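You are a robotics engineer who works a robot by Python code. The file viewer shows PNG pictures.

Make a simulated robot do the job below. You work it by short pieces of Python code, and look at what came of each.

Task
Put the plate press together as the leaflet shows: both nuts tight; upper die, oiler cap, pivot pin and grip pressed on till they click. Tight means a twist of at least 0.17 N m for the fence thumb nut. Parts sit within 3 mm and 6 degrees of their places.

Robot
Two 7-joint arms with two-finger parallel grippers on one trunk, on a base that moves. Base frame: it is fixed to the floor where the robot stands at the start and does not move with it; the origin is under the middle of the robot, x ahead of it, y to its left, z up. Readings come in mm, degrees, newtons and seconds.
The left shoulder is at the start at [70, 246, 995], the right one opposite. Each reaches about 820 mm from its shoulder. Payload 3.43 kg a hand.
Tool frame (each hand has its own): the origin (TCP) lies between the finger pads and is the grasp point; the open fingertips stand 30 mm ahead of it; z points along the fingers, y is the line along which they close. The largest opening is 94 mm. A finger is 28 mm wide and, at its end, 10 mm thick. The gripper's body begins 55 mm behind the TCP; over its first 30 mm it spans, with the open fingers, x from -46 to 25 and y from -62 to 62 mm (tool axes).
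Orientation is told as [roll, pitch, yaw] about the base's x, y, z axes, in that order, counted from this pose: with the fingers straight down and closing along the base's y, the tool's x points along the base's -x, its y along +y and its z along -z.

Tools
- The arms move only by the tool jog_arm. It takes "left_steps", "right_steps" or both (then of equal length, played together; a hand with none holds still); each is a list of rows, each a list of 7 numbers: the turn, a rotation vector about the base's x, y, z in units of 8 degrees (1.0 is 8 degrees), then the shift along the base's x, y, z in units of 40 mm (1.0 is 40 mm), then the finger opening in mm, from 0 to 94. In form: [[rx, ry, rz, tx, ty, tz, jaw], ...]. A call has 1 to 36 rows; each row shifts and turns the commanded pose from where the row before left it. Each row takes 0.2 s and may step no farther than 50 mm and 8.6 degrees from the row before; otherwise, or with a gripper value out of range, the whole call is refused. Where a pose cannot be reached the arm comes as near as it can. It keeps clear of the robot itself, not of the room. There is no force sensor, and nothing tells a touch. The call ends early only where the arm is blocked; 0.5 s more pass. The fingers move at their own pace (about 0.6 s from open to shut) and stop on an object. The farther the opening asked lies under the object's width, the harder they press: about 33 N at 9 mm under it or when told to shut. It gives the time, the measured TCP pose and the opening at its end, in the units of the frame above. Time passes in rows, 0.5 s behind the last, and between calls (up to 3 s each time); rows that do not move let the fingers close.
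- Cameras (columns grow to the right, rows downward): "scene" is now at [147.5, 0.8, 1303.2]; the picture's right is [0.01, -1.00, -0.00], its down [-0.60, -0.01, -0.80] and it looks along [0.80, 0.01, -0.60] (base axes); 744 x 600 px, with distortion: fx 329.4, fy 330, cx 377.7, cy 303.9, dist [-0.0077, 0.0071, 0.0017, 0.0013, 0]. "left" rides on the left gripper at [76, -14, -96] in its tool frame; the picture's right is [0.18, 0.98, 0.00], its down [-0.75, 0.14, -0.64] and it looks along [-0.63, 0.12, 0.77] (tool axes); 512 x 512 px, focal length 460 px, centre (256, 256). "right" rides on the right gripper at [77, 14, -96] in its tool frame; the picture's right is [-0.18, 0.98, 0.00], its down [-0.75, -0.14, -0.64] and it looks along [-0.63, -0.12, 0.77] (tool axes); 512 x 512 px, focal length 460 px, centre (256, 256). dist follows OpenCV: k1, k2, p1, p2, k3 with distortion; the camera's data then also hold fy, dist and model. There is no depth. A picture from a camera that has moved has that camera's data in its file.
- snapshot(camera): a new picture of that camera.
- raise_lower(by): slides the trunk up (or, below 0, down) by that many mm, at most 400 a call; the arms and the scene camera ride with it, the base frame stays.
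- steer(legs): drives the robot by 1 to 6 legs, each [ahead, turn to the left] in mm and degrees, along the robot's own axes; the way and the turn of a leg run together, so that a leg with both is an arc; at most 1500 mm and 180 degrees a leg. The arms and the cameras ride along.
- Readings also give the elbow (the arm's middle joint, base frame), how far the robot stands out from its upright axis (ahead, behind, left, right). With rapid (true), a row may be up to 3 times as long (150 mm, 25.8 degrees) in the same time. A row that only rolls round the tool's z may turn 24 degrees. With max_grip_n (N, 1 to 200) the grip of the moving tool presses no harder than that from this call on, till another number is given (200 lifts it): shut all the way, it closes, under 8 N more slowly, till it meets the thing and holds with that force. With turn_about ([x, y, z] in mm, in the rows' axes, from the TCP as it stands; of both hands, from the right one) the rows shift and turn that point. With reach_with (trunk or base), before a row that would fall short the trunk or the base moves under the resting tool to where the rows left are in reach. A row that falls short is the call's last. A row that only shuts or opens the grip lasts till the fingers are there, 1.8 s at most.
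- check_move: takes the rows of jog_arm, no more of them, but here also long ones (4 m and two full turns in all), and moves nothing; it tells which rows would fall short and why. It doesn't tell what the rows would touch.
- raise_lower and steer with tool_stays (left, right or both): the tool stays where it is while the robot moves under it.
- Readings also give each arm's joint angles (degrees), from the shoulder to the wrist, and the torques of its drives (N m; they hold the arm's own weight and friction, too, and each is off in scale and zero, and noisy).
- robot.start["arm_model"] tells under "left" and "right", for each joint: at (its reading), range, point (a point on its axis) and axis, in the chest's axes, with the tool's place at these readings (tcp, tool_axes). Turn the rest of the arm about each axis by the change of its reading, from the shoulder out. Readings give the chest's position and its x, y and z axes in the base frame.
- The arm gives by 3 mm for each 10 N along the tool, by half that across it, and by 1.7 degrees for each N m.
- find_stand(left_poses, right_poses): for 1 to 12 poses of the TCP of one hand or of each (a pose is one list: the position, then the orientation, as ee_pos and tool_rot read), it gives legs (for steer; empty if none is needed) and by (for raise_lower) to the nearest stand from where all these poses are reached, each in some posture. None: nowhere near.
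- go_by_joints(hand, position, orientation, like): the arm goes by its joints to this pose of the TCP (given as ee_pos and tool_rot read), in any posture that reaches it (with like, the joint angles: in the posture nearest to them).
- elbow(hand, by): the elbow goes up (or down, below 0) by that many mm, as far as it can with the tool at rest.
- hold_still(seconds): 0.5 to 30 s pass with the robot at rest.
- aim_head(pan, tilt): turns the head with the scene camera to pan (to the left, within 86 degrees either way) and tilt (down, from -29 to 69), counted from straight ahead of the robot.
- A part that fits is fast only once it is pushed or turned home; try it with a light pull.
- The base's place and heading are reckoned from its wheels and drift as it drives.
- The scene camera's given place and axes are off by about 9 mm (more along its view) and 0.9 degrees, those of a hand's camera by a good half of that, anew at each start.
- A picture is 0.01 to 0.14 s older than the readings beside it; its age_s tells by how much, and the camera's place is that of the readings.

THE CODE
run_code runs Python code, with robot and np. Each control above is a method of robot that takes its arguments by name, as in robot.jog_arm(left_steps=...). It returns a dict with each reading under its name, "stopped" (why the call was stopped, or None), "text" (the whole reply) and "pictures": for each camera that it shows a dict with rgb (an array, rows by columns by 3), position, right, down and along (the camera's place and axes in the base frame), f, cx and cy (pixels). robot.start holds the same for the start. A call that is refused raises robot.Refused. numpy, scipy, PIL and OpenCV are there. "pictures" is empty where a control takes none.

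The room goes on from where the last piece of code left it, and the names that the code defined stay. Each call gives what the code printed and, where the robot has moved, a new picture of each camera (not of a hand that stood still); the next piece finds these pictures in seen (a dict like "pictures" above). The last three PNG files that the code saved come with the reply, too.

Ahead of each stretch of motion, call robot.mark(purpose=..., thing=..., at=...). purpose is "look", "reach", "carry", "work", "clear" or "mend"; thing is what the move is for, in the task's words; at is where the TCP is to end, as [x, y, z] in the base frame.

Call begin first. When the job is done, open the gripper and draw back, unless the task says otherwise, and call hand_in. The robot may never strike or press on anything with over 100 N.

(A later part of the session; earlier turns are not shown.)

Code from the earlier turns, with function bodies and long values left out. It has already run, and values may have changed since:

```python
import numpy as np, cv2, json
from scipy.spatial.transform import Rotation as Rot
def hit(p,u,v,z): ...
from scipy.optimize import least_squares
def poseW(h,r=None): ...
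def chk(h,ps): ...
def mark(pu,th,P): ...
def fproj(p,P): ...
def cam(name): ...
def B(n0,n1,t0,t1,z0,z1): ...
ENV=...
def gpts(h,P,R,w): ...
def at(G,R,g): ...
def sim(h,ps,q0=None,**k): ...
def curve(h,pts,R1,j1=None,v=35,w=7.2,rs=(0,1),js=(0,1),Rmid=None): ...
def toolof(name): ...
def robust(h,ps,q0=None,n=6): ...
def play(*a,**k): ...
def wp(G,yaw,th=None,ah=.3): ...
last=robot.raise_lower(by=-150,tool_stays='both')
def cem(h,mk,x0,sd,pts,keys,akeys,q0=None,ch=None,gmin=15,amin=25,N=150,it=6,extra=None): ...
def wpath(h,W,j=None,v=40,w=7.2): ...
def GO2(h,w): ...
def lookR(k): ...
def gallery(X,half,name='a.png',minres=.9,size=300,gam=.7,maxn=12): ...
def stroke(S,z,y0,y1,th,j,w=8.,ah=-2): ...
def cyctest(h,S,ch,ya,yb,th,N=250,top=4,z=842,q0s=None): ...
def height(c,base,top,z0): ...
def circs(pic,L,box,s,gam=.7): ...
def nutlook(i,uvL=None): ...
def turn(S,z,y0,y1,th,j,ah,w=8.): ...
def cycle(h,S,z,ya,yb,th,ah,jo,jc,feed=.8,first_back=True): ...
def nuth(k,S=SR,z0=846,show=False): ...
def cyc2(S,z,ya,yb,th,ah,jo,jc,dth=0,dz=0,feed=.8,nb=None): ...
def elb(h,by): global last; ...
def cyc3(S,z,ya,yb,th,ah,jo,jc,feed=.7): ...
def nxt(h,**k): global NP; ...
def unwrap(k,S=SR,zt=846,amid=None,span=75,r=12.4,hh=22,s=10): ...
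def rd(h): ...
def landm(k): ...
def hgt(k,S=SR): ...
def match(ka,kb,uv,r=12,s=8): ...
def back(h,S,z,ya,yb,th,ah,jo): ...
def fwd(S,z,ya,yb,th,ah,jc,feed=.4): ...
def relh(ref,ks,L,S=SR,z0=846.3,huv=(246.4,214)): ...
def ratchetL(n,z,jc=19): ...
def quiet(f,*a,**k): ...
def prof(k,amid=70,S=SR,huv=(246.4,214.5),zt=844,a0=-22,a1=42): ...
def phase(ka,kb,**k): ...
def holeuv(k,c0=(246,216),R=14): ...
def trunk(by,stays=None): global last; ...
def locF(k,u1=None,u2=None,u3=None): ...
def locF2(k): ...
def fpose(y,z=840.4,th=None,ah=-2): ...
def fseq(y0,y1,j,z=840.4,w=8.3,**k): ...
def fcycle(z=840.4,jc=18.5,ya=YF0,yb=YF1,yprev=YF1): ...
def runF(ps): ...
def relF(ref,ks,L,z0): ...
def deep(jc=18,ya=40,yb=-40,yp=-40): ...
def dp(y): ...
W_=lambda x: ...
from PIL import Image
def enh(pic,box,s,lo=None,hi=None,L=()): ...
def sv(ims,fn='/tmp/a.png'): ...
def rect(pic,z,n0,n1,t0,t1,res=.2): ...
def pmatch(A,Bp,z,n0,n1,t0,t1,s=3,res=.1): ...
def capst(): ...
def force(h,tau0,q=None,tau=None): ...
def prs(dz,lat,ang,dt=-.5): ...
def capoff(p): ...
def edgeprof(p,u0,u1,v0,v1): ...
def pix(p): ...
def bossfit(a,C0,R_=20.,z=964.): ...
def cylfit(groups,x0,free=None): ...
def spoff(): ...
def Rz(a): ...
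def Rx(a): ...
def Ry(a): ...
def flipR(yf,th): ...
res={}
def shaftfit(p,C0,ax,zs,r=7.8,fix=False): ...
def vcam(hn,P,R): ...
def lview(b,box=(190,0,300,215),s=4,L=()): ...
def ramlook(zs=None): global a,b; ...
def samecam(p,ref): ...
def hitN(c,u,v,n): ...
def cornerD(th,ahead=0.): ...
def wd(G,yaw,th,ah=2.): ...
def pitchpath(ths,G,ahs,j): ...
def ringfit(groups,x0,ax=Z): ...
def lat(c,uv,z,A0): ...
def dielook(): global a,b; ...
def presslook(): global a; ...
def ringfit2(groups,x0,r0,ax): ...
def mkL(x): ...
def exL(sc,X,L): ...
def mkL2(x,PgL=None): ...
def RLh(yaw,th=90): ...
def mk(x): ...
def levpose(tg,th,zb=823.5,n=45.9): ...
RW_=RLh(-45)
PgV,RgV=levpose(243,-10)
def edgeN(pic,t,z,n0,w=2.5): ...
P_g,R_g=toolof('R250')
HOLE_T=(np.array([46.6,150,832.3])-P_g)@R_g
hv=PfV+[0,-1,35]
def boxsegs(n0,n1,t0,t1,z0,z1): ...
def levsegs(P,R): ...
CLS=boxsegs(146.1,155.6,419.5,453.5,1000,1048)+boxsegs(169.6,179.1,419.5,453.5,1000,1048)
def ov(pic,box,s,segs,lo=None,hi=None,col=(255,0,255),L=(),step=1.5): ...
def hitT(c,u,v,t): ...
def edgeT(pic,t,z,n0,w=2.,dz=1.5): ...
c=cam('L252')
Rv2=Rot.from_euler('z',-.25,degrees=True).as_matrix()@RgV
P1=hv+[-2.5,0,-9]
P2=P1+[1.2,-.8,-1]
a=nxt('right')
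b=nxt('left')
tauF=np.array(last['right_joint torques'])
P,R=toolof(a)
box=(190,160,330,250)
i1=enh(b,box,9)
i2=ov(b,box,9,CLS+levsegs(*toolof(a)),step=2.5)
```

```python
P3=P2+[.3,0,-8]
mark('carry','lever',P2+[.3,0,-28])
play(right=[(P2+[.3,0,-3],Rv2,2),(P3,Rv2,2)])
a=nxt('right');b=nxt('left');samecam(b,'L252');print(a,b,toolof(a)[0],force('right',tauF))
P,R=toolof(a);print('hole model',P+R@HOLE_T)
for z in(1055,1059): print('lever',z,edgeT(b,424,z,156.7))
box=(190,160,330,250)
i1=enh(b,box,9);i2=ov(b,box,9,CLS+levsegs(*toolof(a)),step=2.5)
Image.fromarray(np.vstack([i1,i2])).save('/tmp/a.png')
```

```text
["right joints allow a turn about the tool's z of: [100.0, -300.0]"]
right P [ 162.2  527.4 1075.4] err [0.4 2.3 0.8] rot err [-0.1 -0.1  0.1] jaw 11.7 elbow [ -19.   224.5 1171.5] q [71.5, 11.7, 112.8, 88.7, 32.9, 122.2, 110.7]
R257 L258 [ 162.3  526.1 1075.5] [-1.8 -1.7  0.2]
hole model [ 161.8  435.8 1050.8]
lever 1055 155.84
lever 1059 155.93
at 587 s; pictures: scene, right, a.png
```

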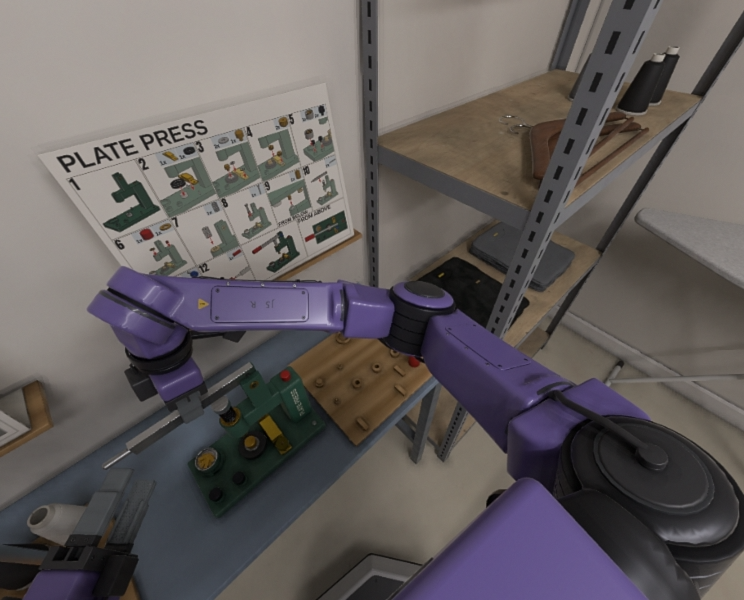

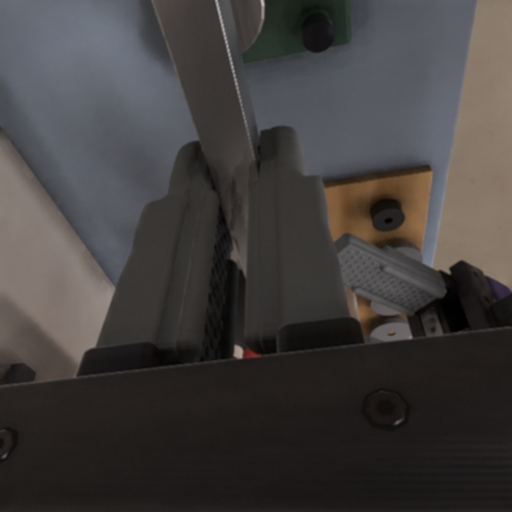

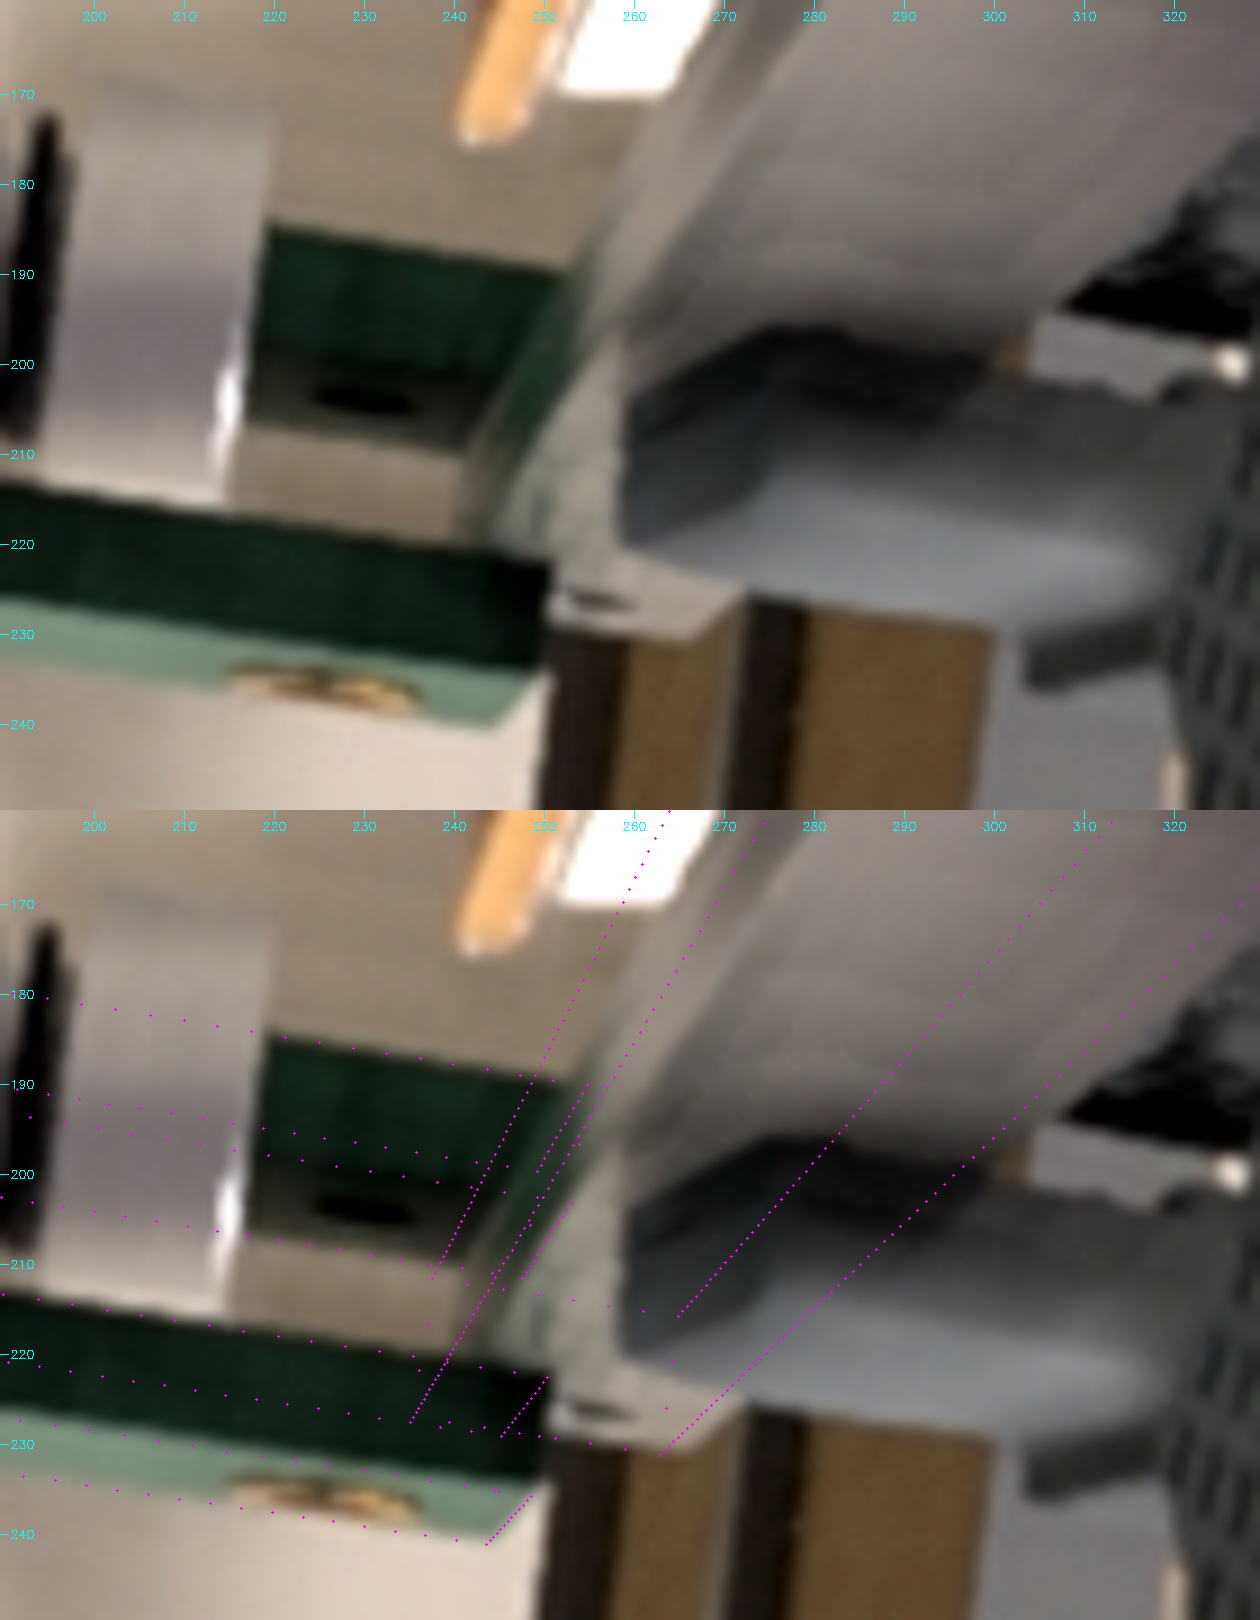

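```python
c=cam('L258')
print('lever hole',hitT(c,255.2,226.3,436.6),'top end',hitT(c,266.3,230.3,424),'rear hole',hitT(c,230,204,436.6),'bush',hitT(c,225.4,235.9,436.6),'head',hitT(c,216.3,203,509))
P4=P3+[1.0,.5,-18.5]
play(right=[(P3+[.8,.3,-8],Rv2,2),(P3+[1,.5,-15],Rv2,2),(P4,Rv2,2)])
a=nxt('right');b=nxt('left');samecam(b,'L252');print(a,b,toolof(a)[0],force('right',tauF))
P,R=toolof(a);print('hole model',P+R@HOLE_T)
box=(180,90,330,250)
sv([enh(b,box,5),ov(b,box,5,CLS+levsegs(*toolof(a)),step=2.5)])
sv([cv2.resize(cam(x)['rgb'].astype(np.uint8),None,fx=1.5,fy=1.5,interpolation=cv2.INTER_CUBIC) for x in (a,b)],'/tmp/b.png')
```

```text
lever hole [ 156.2  436.6 1053.6] top end [ 156.5  424.  1063.9] rear hole [ 169.9  436.6 1032.8] bush [ 145.8  436.6 1032.7] head [ 154.6  509.  1021.4]
["right joints allow a turn about the tool's z of: [110.0, -300.0]"]
right P [ 163.7  526.3 1056.9] err [0.8 0.7 0.8] rot err [-0.  -0.1  0.1] jaw 11.7 elbow [ -19.7  225.1 1164.3] q [69.5, 11.9, 112.3, 88.5, 32.2, 120.2, 111.0]
R259 L260 [ 163.8  525.7 1057.2] [-1.4 -1.7  0.1]
hole model [ 163.4  435.4 1032.3]
at 588 s; pictures: scene, right, a.png, b.png
```

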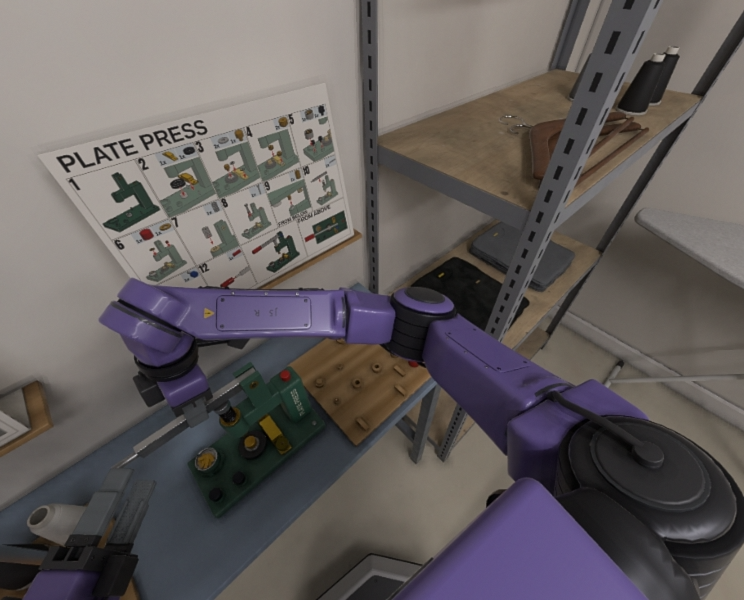

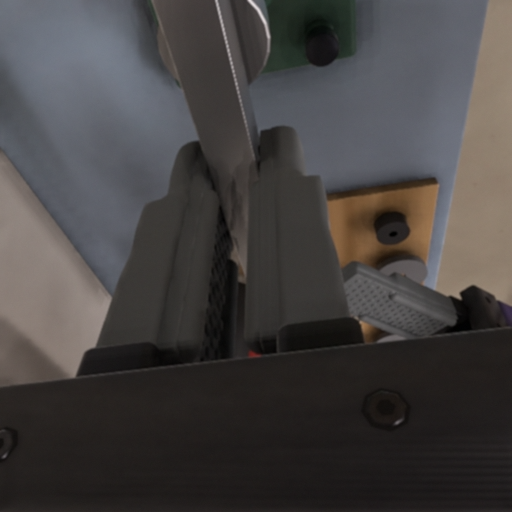

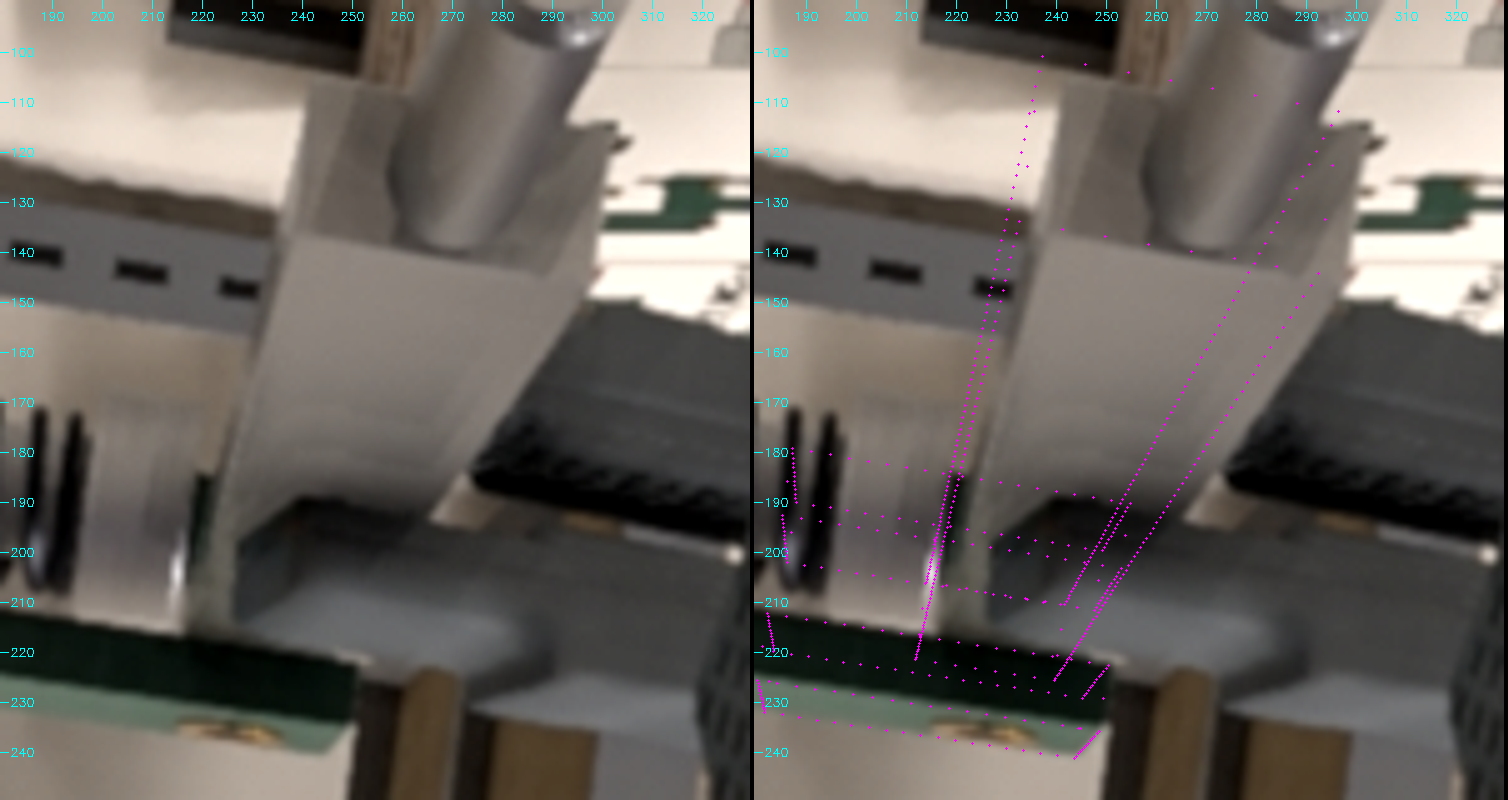

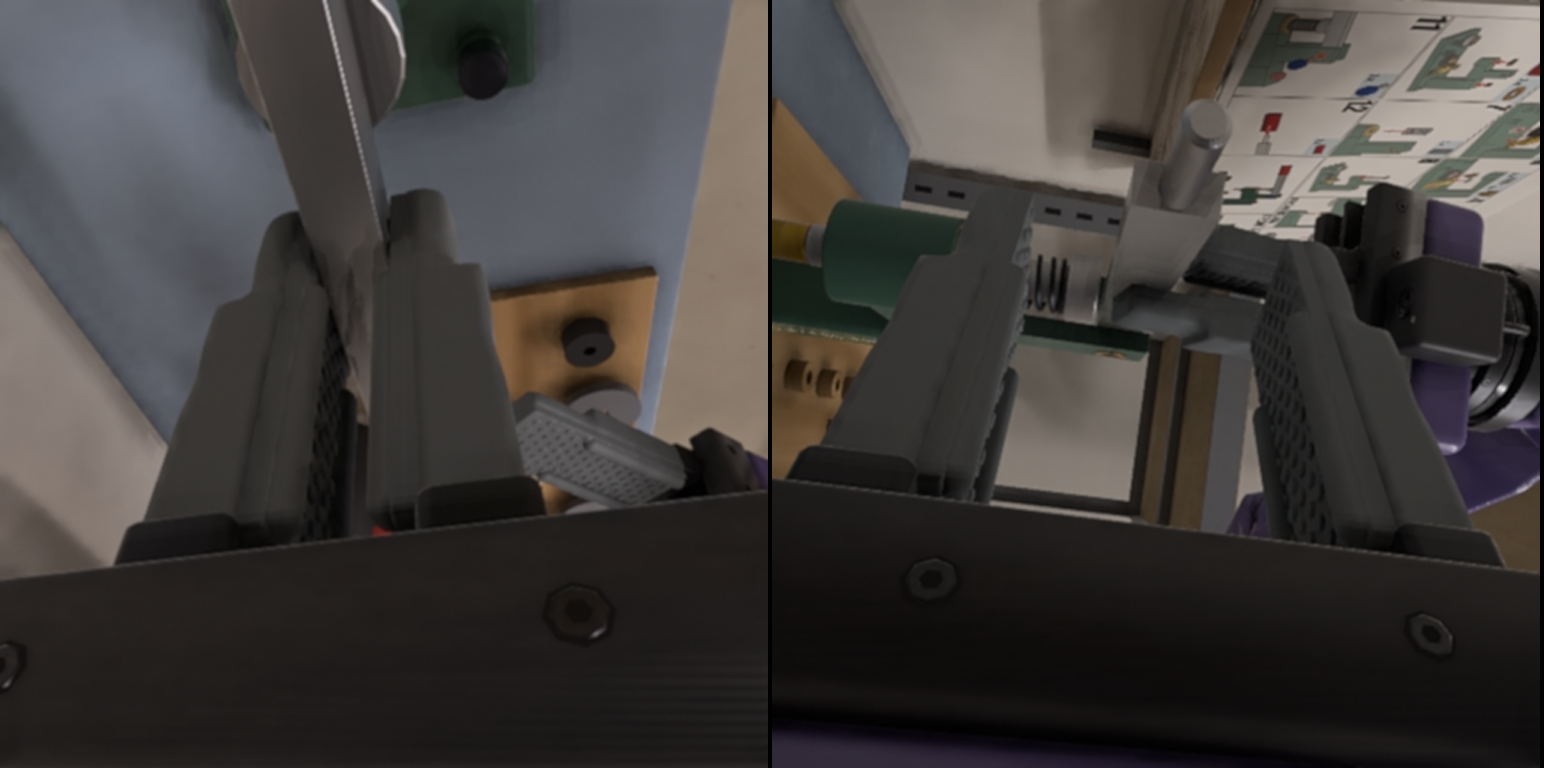

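```python
sv([enh('R259',(140,0,290,110),8,L=[((162.8,495.6,1021.2),14.2)])])
c=cam('L260')
for u,v in((242.3,105.5),(237.5,136.5),(297.8,145.5),(302,114.5)): print(hitT(c,u,v,616.5).round(2))
sv([enh('L260',(250,50,330,150),9),enh('L260',(205,170,245,225),14)],'/tmp/b.png')
```

```text
[ 169.   616.5 1023.8]
[ 157.6  616.5 1023.6]
[ 158.1  616.5 1045.2]
[ 169.7  616.5 1045.3]
at 588 s; pictures: a.png, b.png
```

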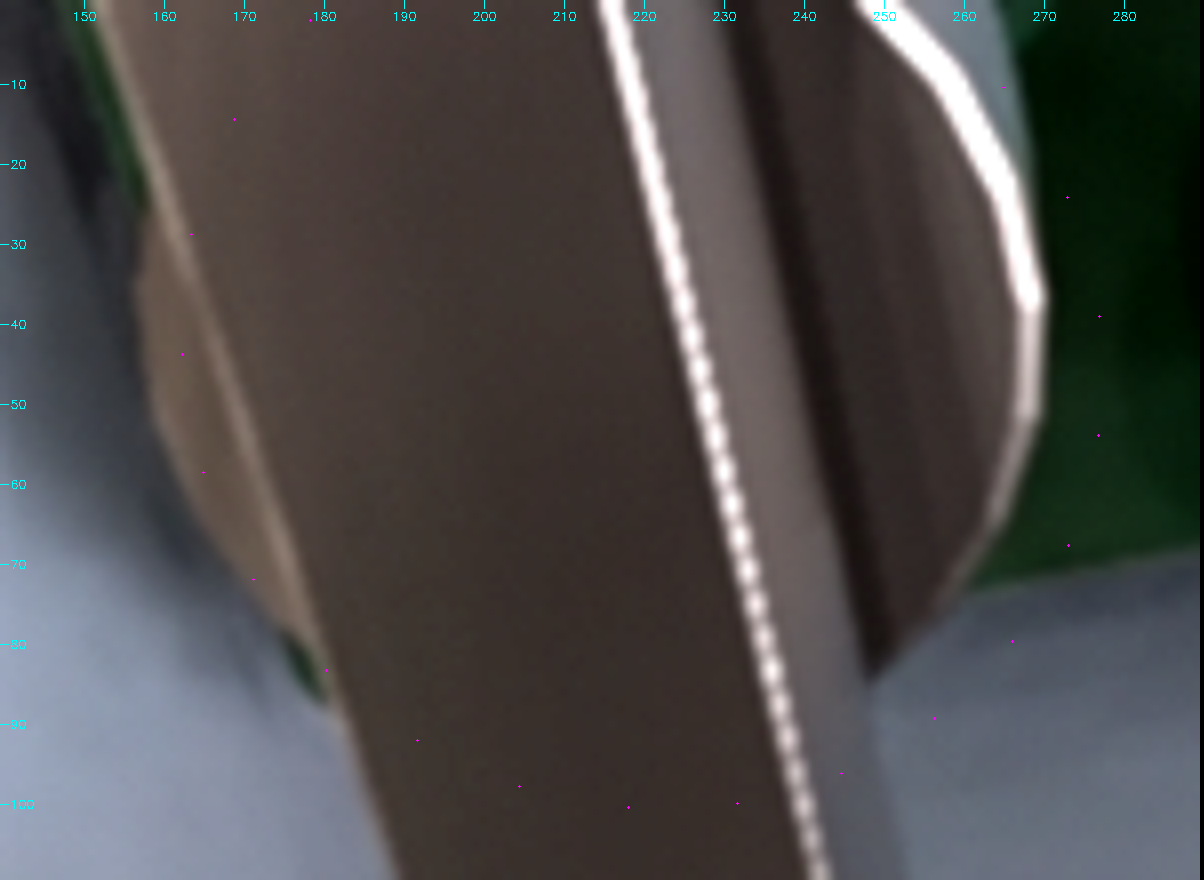

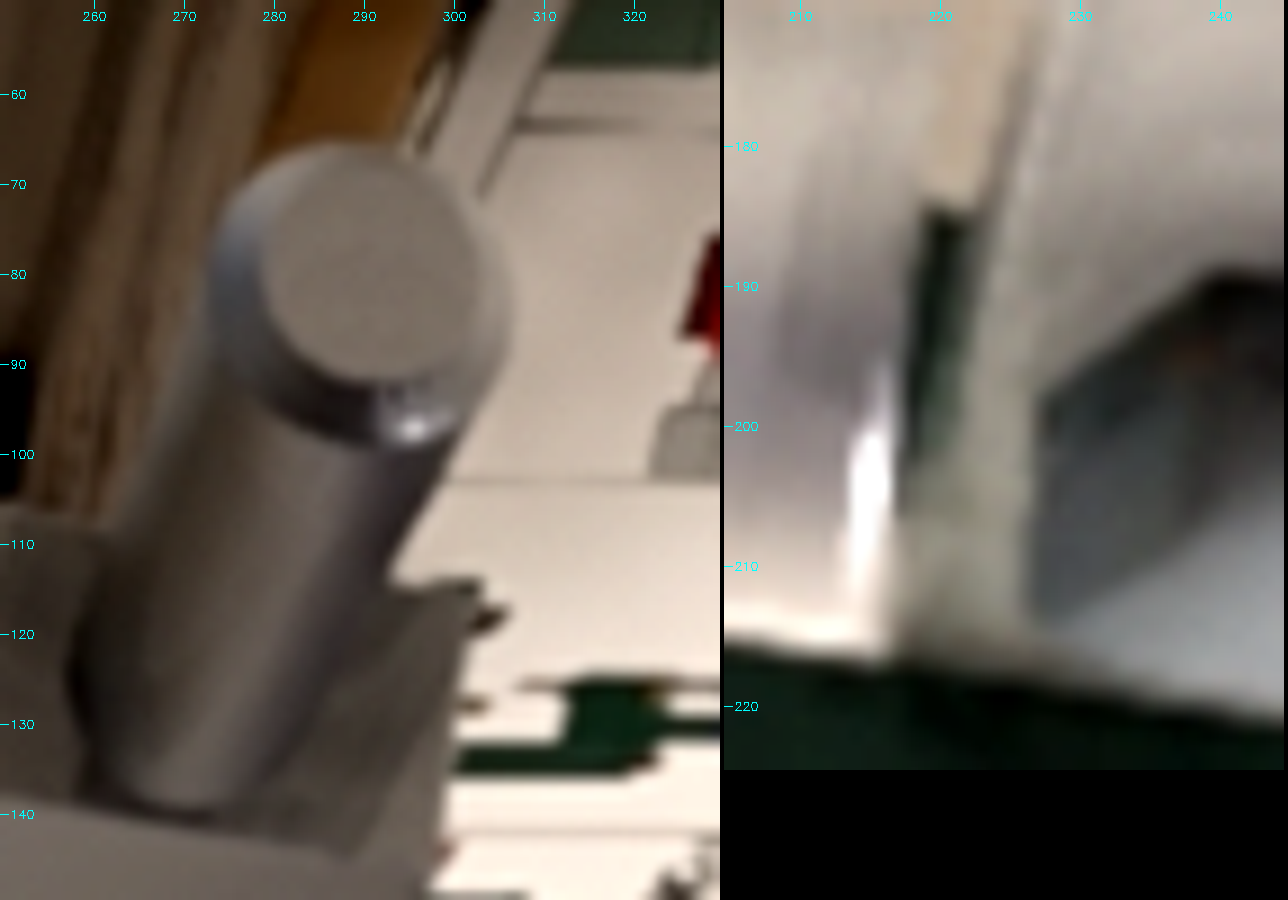

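```python
uv=[(158,25),(156.3,36),(158,50),(164,64),(174,78),(249,84.5),(257,77),(264.5,66),(269.3,52),(270.2,37),(267,22),(260,9),(252,0.5)]
x=ringfit([('R259',uv,0,14.2)],[163,495,1021])
def ringfitz(pic,uv,z,x0):
    c=cam(pic);X=np.array([hit(c,u,v,z) for u,v in uv]);s=least_squares(lambda x:np.hypot(X[:,0]-x[0],X[:,1]-x[1])-x[2],x0);print(z,s.x.round(2),s.fun.round(1))
for z in (1019.5,1021,1022.5): ringfitz('R259',uv,z,[163,495,14])
P,R=toolof('R259');print(P,P+R@HOLE_T)
# left hold
Rh=RW_;Ph=at((162.8,598,1033),Rh,[0,0,15]);print(Ph)
psH=curve('left',[Ph+[-12,12,0],Ph],Rh,36,v=25);print(len(psH))
ql=sim('left',psH);robust('left',psH);chk('left',psH)
fr,br=gpts('right',*poseW('right'),12);GR=np.vstack([fr,br])
print([round(float(np.linalg.norm(np.vstack(gpts('left',P,R,j))[:,None]-GR[None],axis=2).min())) for P,R,j in psH])
```

```text
[ 164.5  495.3 1018.6] [ 0.5 -0.2 -0.3  0.1 -0.4  0.4  0.4  0.1 -0.1 -0.4 -0.5 -0.2  0.6]
1019.5 [164.3 494.9  14.1] [-0.1  0.   0.1 -0.   0.1 -0.1 -0.1 -0.   0.   0.1  0.1  0.  -0.1]
1021 [164.1 494.2  13.9] [-0.1  0.   0.1 -0.   0.1 -0.1 -0.1 -0.   0.   0.1  0.1  0.  -0.1]
1022.5 [163.9 493.5  13.7] [-0.1  0.   0.1 -0.   0.1 -0.1 -0.1 -0.   0.   0.1  0.1  0.  -0.1]
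[ 163.8  525.7 1057.2] [ 163.4  435.4 1032.3]
[ 152.2  608.6 1033. ]
4
 arm [(101, 'pole', 3), (118, 'tpins', 1), (130, 'wpins', 0)] grip [(46.8, 'pole', 2), (67.6, 'ramP*', 3), (69.9, 'springP*', 3), (73.2, 'boss*', 3)] arms 25 jmargin 10 end q [106, 52, 26, 130, 138, -73, 73]
   [104, 53, 28, 130, 137, -71, 71] err 0.0 step 4 (103, 'pole')
   [102, 56, 30, 130, 135, -69, 69] err 0.0 step 5 (104, 'pole')
   [99, 59, 34, 130, 133, -65, 67] err 0.0 step 7 (106, 'pole')
   [107, 51, 25, 130, 139, -74, 74] err 0.0 step 3 (100, 'pole')
   [107, 50, 24, 130, 139, -75, 74] err 0.0 step 3 (100, 'pole')
   [103, 55, 29, 130, 136, -70, 70] err 0.0 step 5 (103, 'pole')
every row is in reach
[63, 48, 40, 36]
at 588 s; pictures: scene
```

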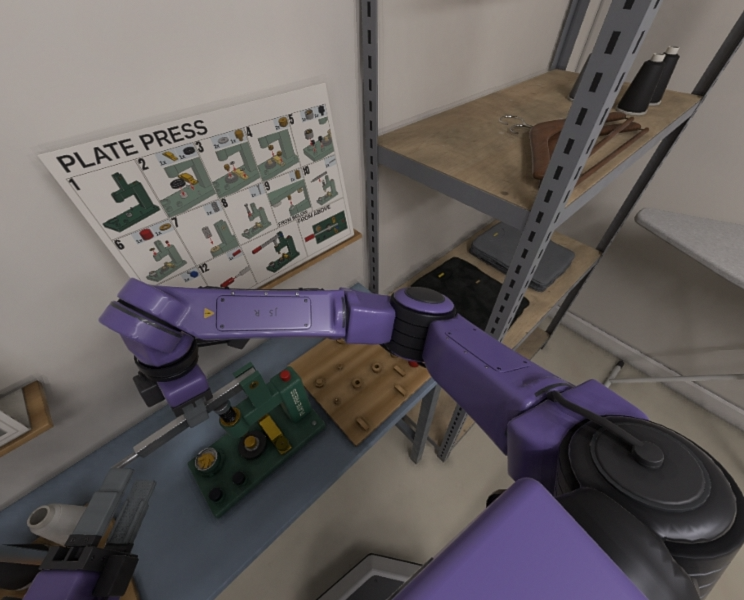

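```python
Ph=np.array([151.5,607.5,1034.8])
psH=curve('left',[Ph+[-12,12,0],Ph],Rh,34,v=22)
P5=P4+[-.2,1.0,-2.0]
mark('reach','lever',Ph)
play(left=psH,right=[(P5,Rv2,2)])
a=nxt('right');b=nxt('left');print(a,b,toolof(a)[0],toolof(b)[0],force('right',tauF));tauL=np.array(last['left_joint torques']);tauR=np.array(last['right_joint torques'])
sv([enh(a,(140,0,290,110),8,L=[((164.5,495.3,1018.6),14.2)])])
sv([cv2.resize(cam(x)['rgb'].astype(np.uint8),None,fx=1.5,fy=1.5,interpolation=cv2.INTER_CUBIC) for x in (a,b)],'/tmp/b.png')
```

```text
["left joints allow a turn about the tool's z of: [270.0, -110.0]", "right joints allow a turn about the tool's z of: [110.0, -300.0]"]
left P [ 153.3  609.2 1032.2] err [ 1.8  1.7 -2.6] rot err [-0.2 -0.1  0. ] jaw 33.7 elbow [   7.5  969.9 1275.3] q [104.6, 52.0, 26.8, 129.7, 137.8, -73.0, 72.4]
right P [ 163.7  527.6 1055.7] err [1.  0.9 1.6] rot err [-0.  -0.1  0.1] jaw 11.7 elbow [ -18.8  227.3 1159.3] q [69.3, 11.6, 112.2, 88.2, 32.1, 120.0, 111.1]
R261 L262 [ 163.2  527.3 1055.4] [ 152.6  609.  1033.1] [-1.1 -0.8  0.4]
at 589 s; pictures: scene, left, a.png, b.png
```

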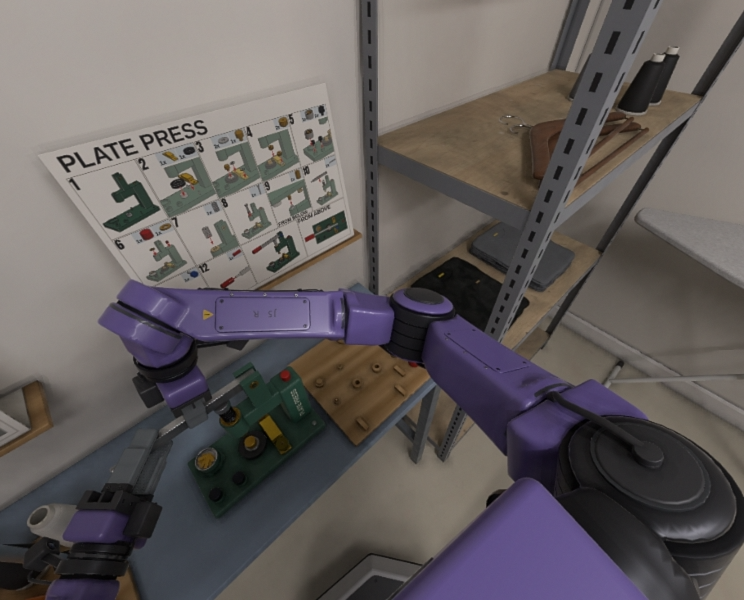

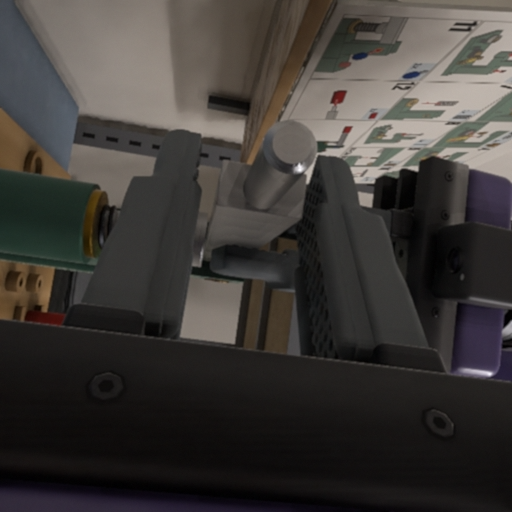

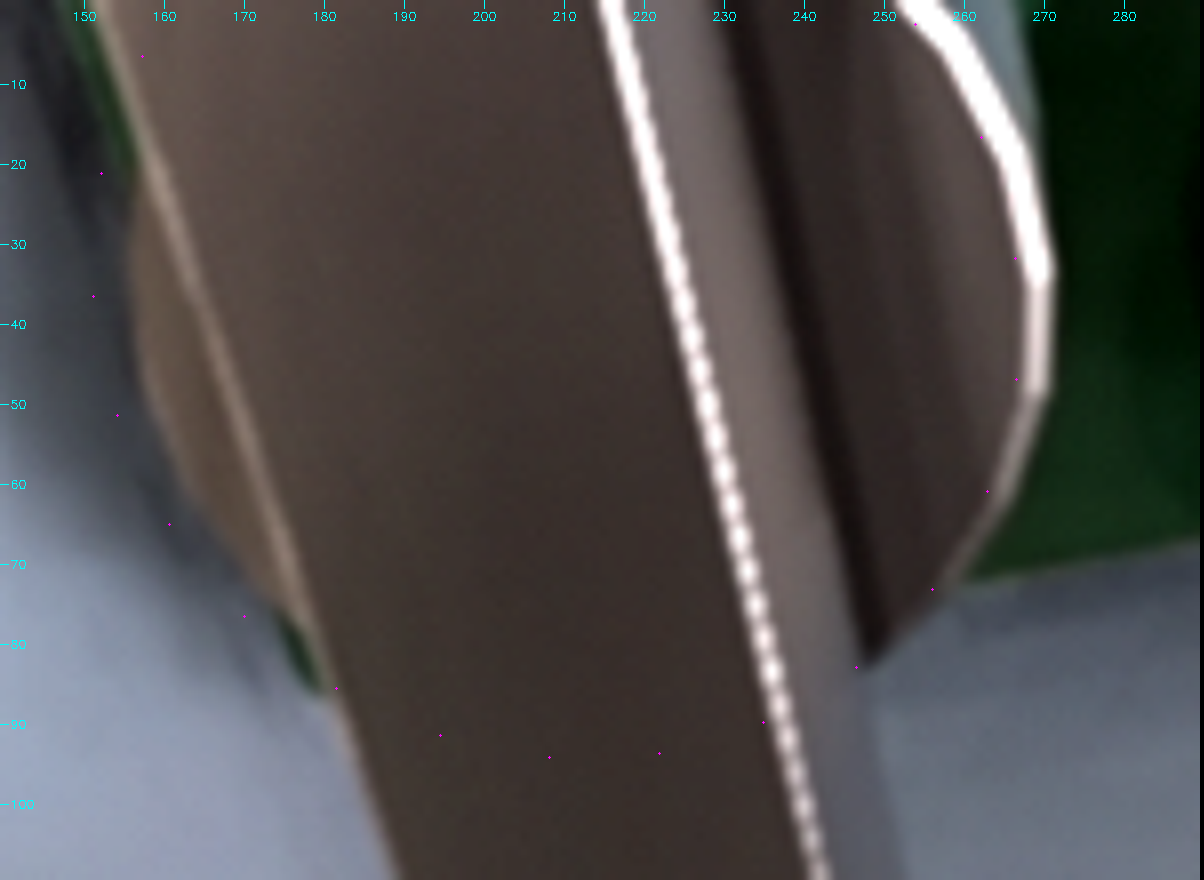

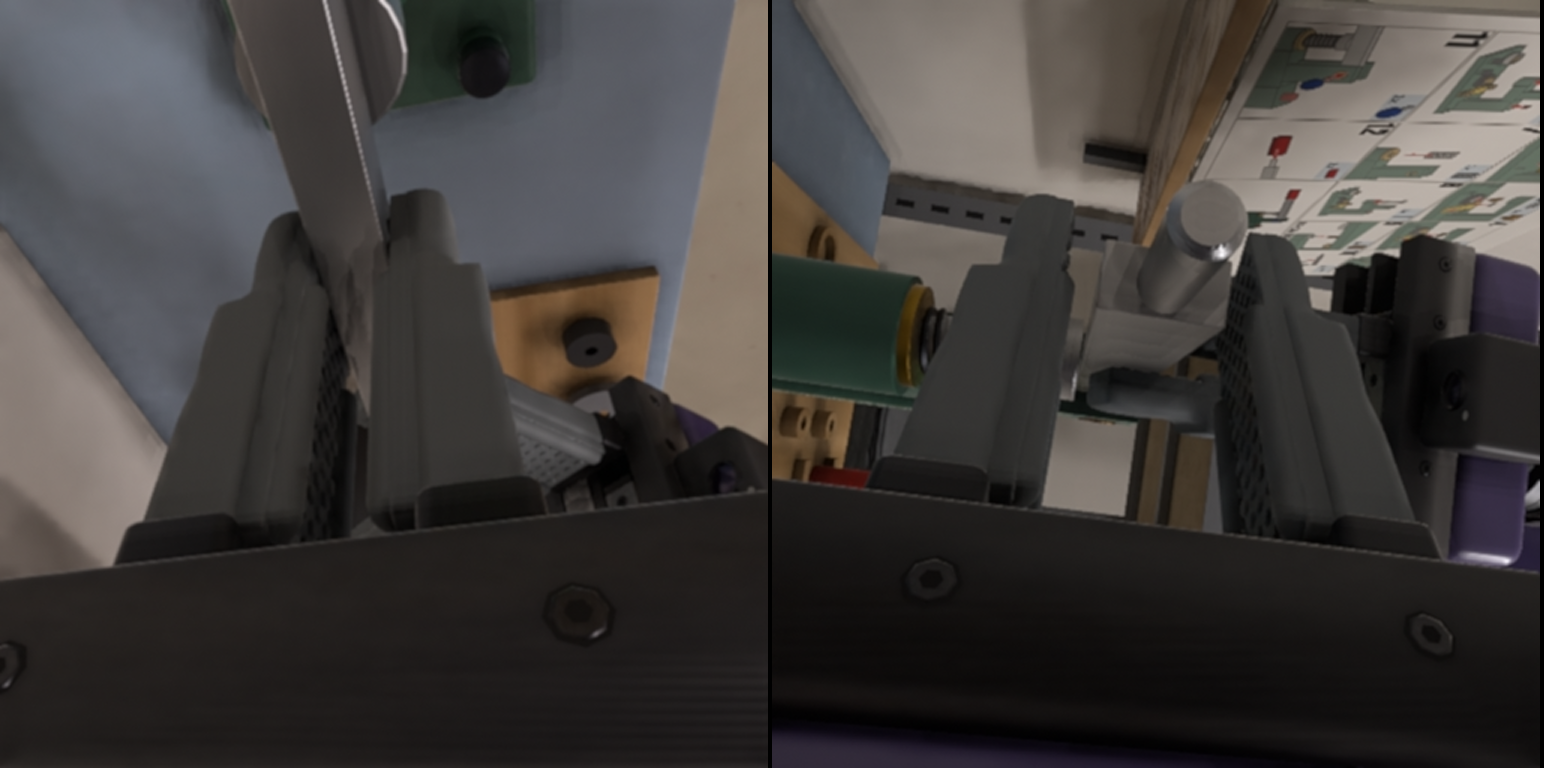

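```python
uv=[(156.5,23),(155.3,33),(157,47),(163,61),(173.5,75.5),(248.5,82.8),(257,75.5),(265.5,62.5),(270.3,48.5),(271.2,33.5),(268,19),(260.5,5),(256,0.3)]
x=ringfit([('R261',uv,0,14.2)],[163,495,1021]);P,R=toolof('R261');print('hole',P+R@HOLE_T+np.array([162.8,495.6,1021.2])-x)
c=cam('L262');Pl,Rl=toolof('L262')
sv([ov('L262',(190,110,330,290),6,boxsegs(156.8,168.4,500,617.6,1022,1043.5),L=[((162.6,650.6,1032.7),3.6,(0,1,0))])])
```

```text
[ 163.5  495.5 1018.1] [ 0.4 -0.1 -0.3  0.1 -0.2  0.4  0.2  0.2 -0.2 -0.5 -0.5 -0.1  0.7]
hole [ 162.1  437.  1033.7]
at 589 s; pictures: a.png
```

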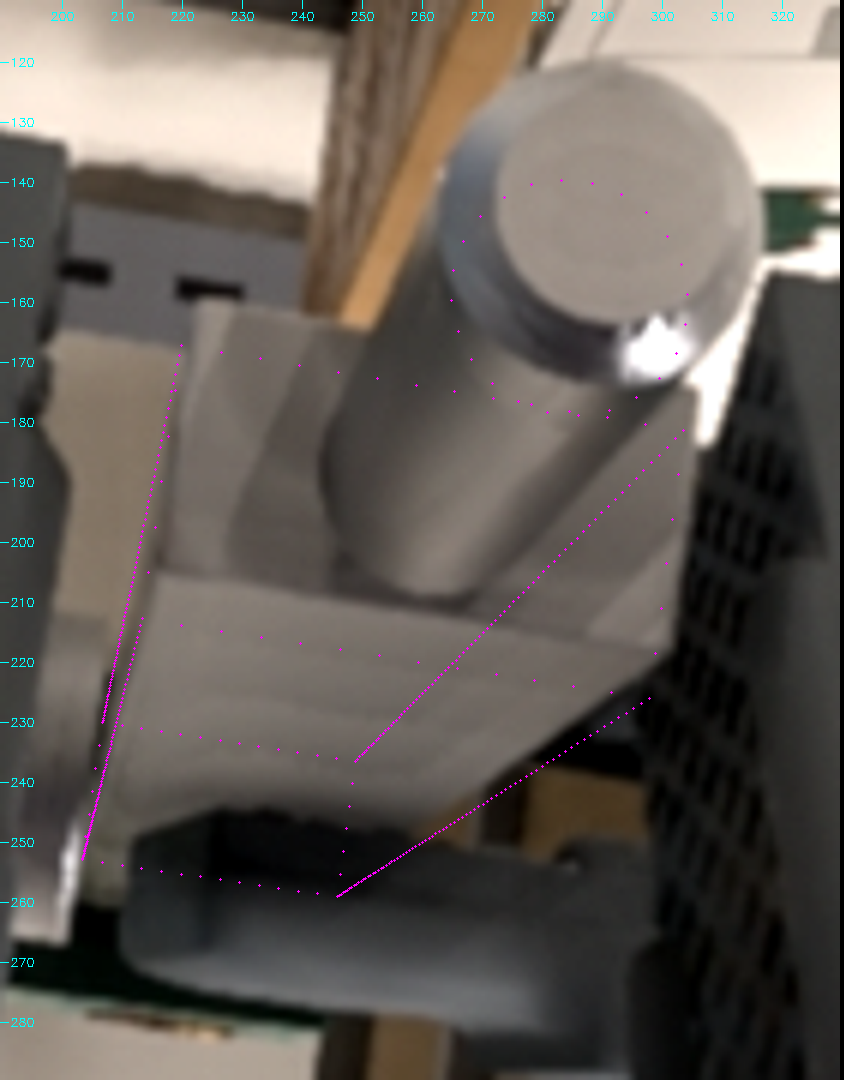

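```python
c=cam('L262')
S=np.array([hitT(c,u,v,617.8) for u,v in((222.5,159.5),(216,204.5),(301,217.5),(306,174.5))]);print(S.round(2),S.mean(0),(S.mean(0)-Pl)@Rl)
print(hitT(c,292,142.5,651),hitT(c,216.5,280,436.6),hitT(c,202,255,509),Pl,Rl.round(3))
for t in(615,617.8,621):
    S=np.array([hitT(c,u,v,t) for u,v in((222.5,159.5),(216,204.5),(301,217.5),(306,174.5))]);print(t,np.linalg.norm(S[1]-S[2]),np.linalg.norm(S[0]-S[1]),S.mean(0))
```

```text
[[ 170.4  617.8 1022.4]
 [ 158.9  617.8 1022.4]
 [ 159.   617.8 1044. ]
 [ 170.2  617.8 1043.9]] [ 164.6  617.8 1033.2] [14.7  0.1  2.3]
[ 165.7  651.  1033.6] [ 146.3  436.6 1033.3] [ 154.9  509.  1021.5] [ 152.6  609.  1033.1] [[ 0.7 -0.   0.7]
 [ 0.7  0.  -0.7]
 [-0.   1.   0. ]]
615 22.14575420658982 11.77546390983213 [ 165.3  615.  1033.5]
617.8 21.60829474674645 11.489682969009571 [ 164.6  617.8 1033.2]
621 20.99405536406805 11.163076179498088 [ 163.8  621.  1032.8]
at 589 s; pictures: none, as the robot has not moved
```

```python
mark('reach','lever',Ph)
play(left=[(Ph,Rh,8.)],max_grip_n=200)
a=nxt('right');b=nxt('left');print(a,b,toolof(a)[0],toolof(b)[0],force('right',tauR),force('left',tauL))
sv([enh(a,(140,0,290,110),5,L=[((163.5,495.5,1018.1),14.2)]),ov(b,(190,110,330,290),5,boxsegs(158.9,170.3,610,617.8,1022.4,1044))])
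```

```text
["left joints allow a turn about the tool's z of: [270.0, -110.0]"]
left P [ 153.4  608.8 1031.8] err [ 1.9  1.3 -3. ] rot err [-0.2 -0.1  0. ] jaw 26.3 elbow [   7.9  972.7 1274.6] q [104.4, 52.0, 27.0, 129.6, 137.9, -73.2, 72.4]
R263 L264 [ 163.2  527.2 1055.2] [ 152.6  608.6 1032.7] [0.4 0.3 0.9] [-1.5 -0.2 -0.2]
at 590 s; pictures: scene, left, a.png
```

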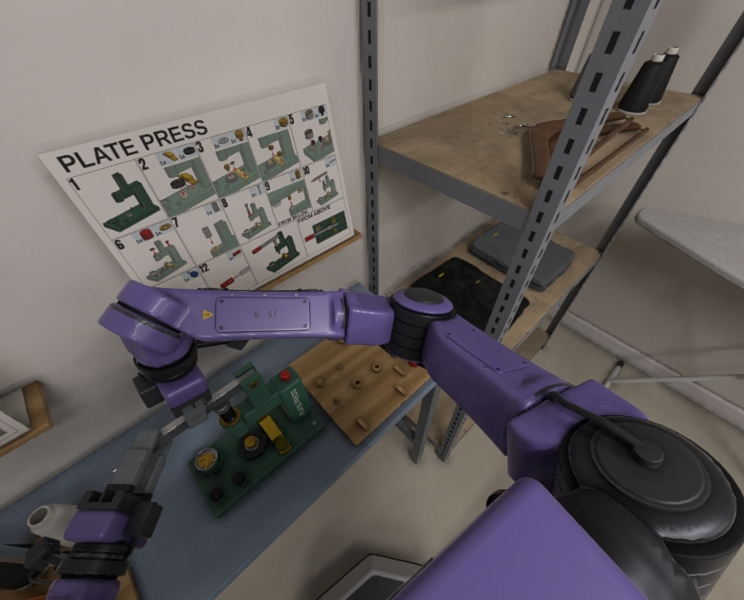

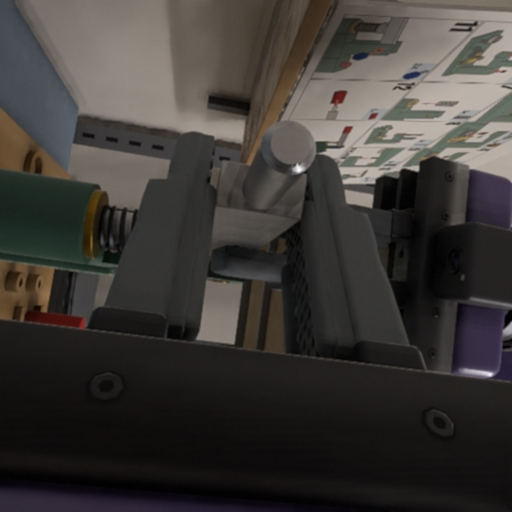

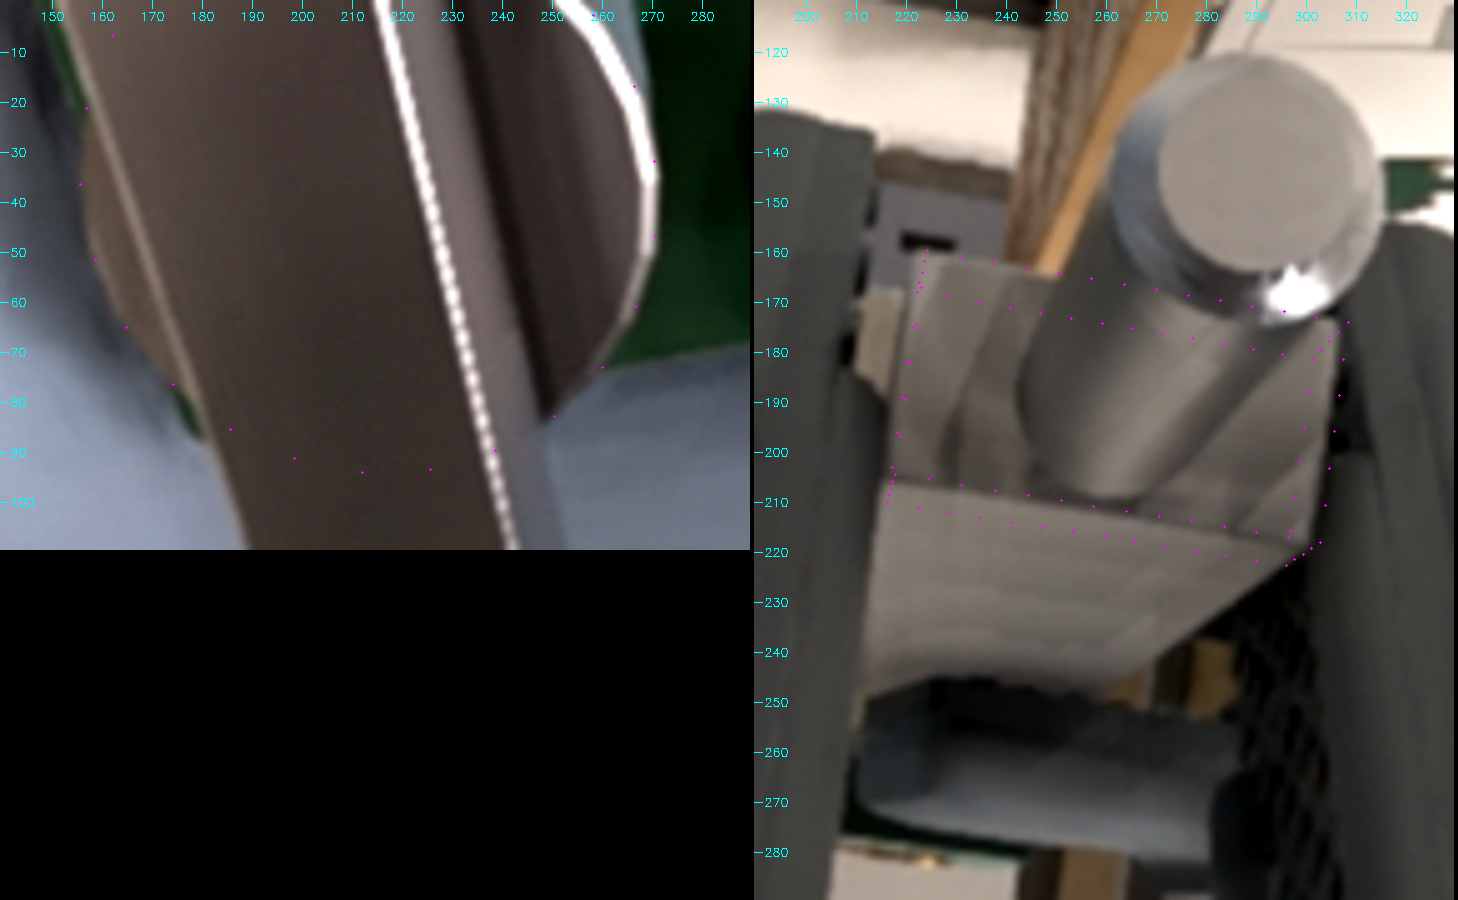

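```python
ENV['leverP']=B(156.8,169,424,618,1022,1044);ENV['tangP']=B(158,171,618,651,1027,1039)
for k in [('pin',-65),('pin',-85)]:
    print(k,[type(x) for x in res[k]]);print([x for x in res[k] if not isinstance(x,list)])
gallery(np.array([187.5,45,845]),32,'/tmp/a.png',minres=.8,size=330)
```

```text
('pin', -65) [<class 'list'>, <class 'numpy.ndarray'>, <class 'numpy.ndarray'>, <class 'numpy.ndarray'>]
[array([187.2,  45.6, 883.6]), array([[ 0.4, -0.9,  0.1],
       [-0.9, -0.4, -0.3],
       [ 0.3,  0. , -1. ]]), array([ 53.5,  54.2, 111.5,  77. ,  27.9,  87.5,  56.4])]
('pin', -85) [<class 'list'>, <class 'numpy.ndarray'>, <class 'numpy.ndarray'>, <class 'numpy.ndarray'>]
[array([187.4,  45.7, 883.6]), array([[ 0.1, -1. ,  0. ],
       [-0.9, -0.1, -0.3],
       [ 0.3,  0. , -1. ]]), array([ 53.4,  49.5, 114.5,  71.7,  21.9,  97.1,  69.3])]
at 590 s; pictures: a.png
```

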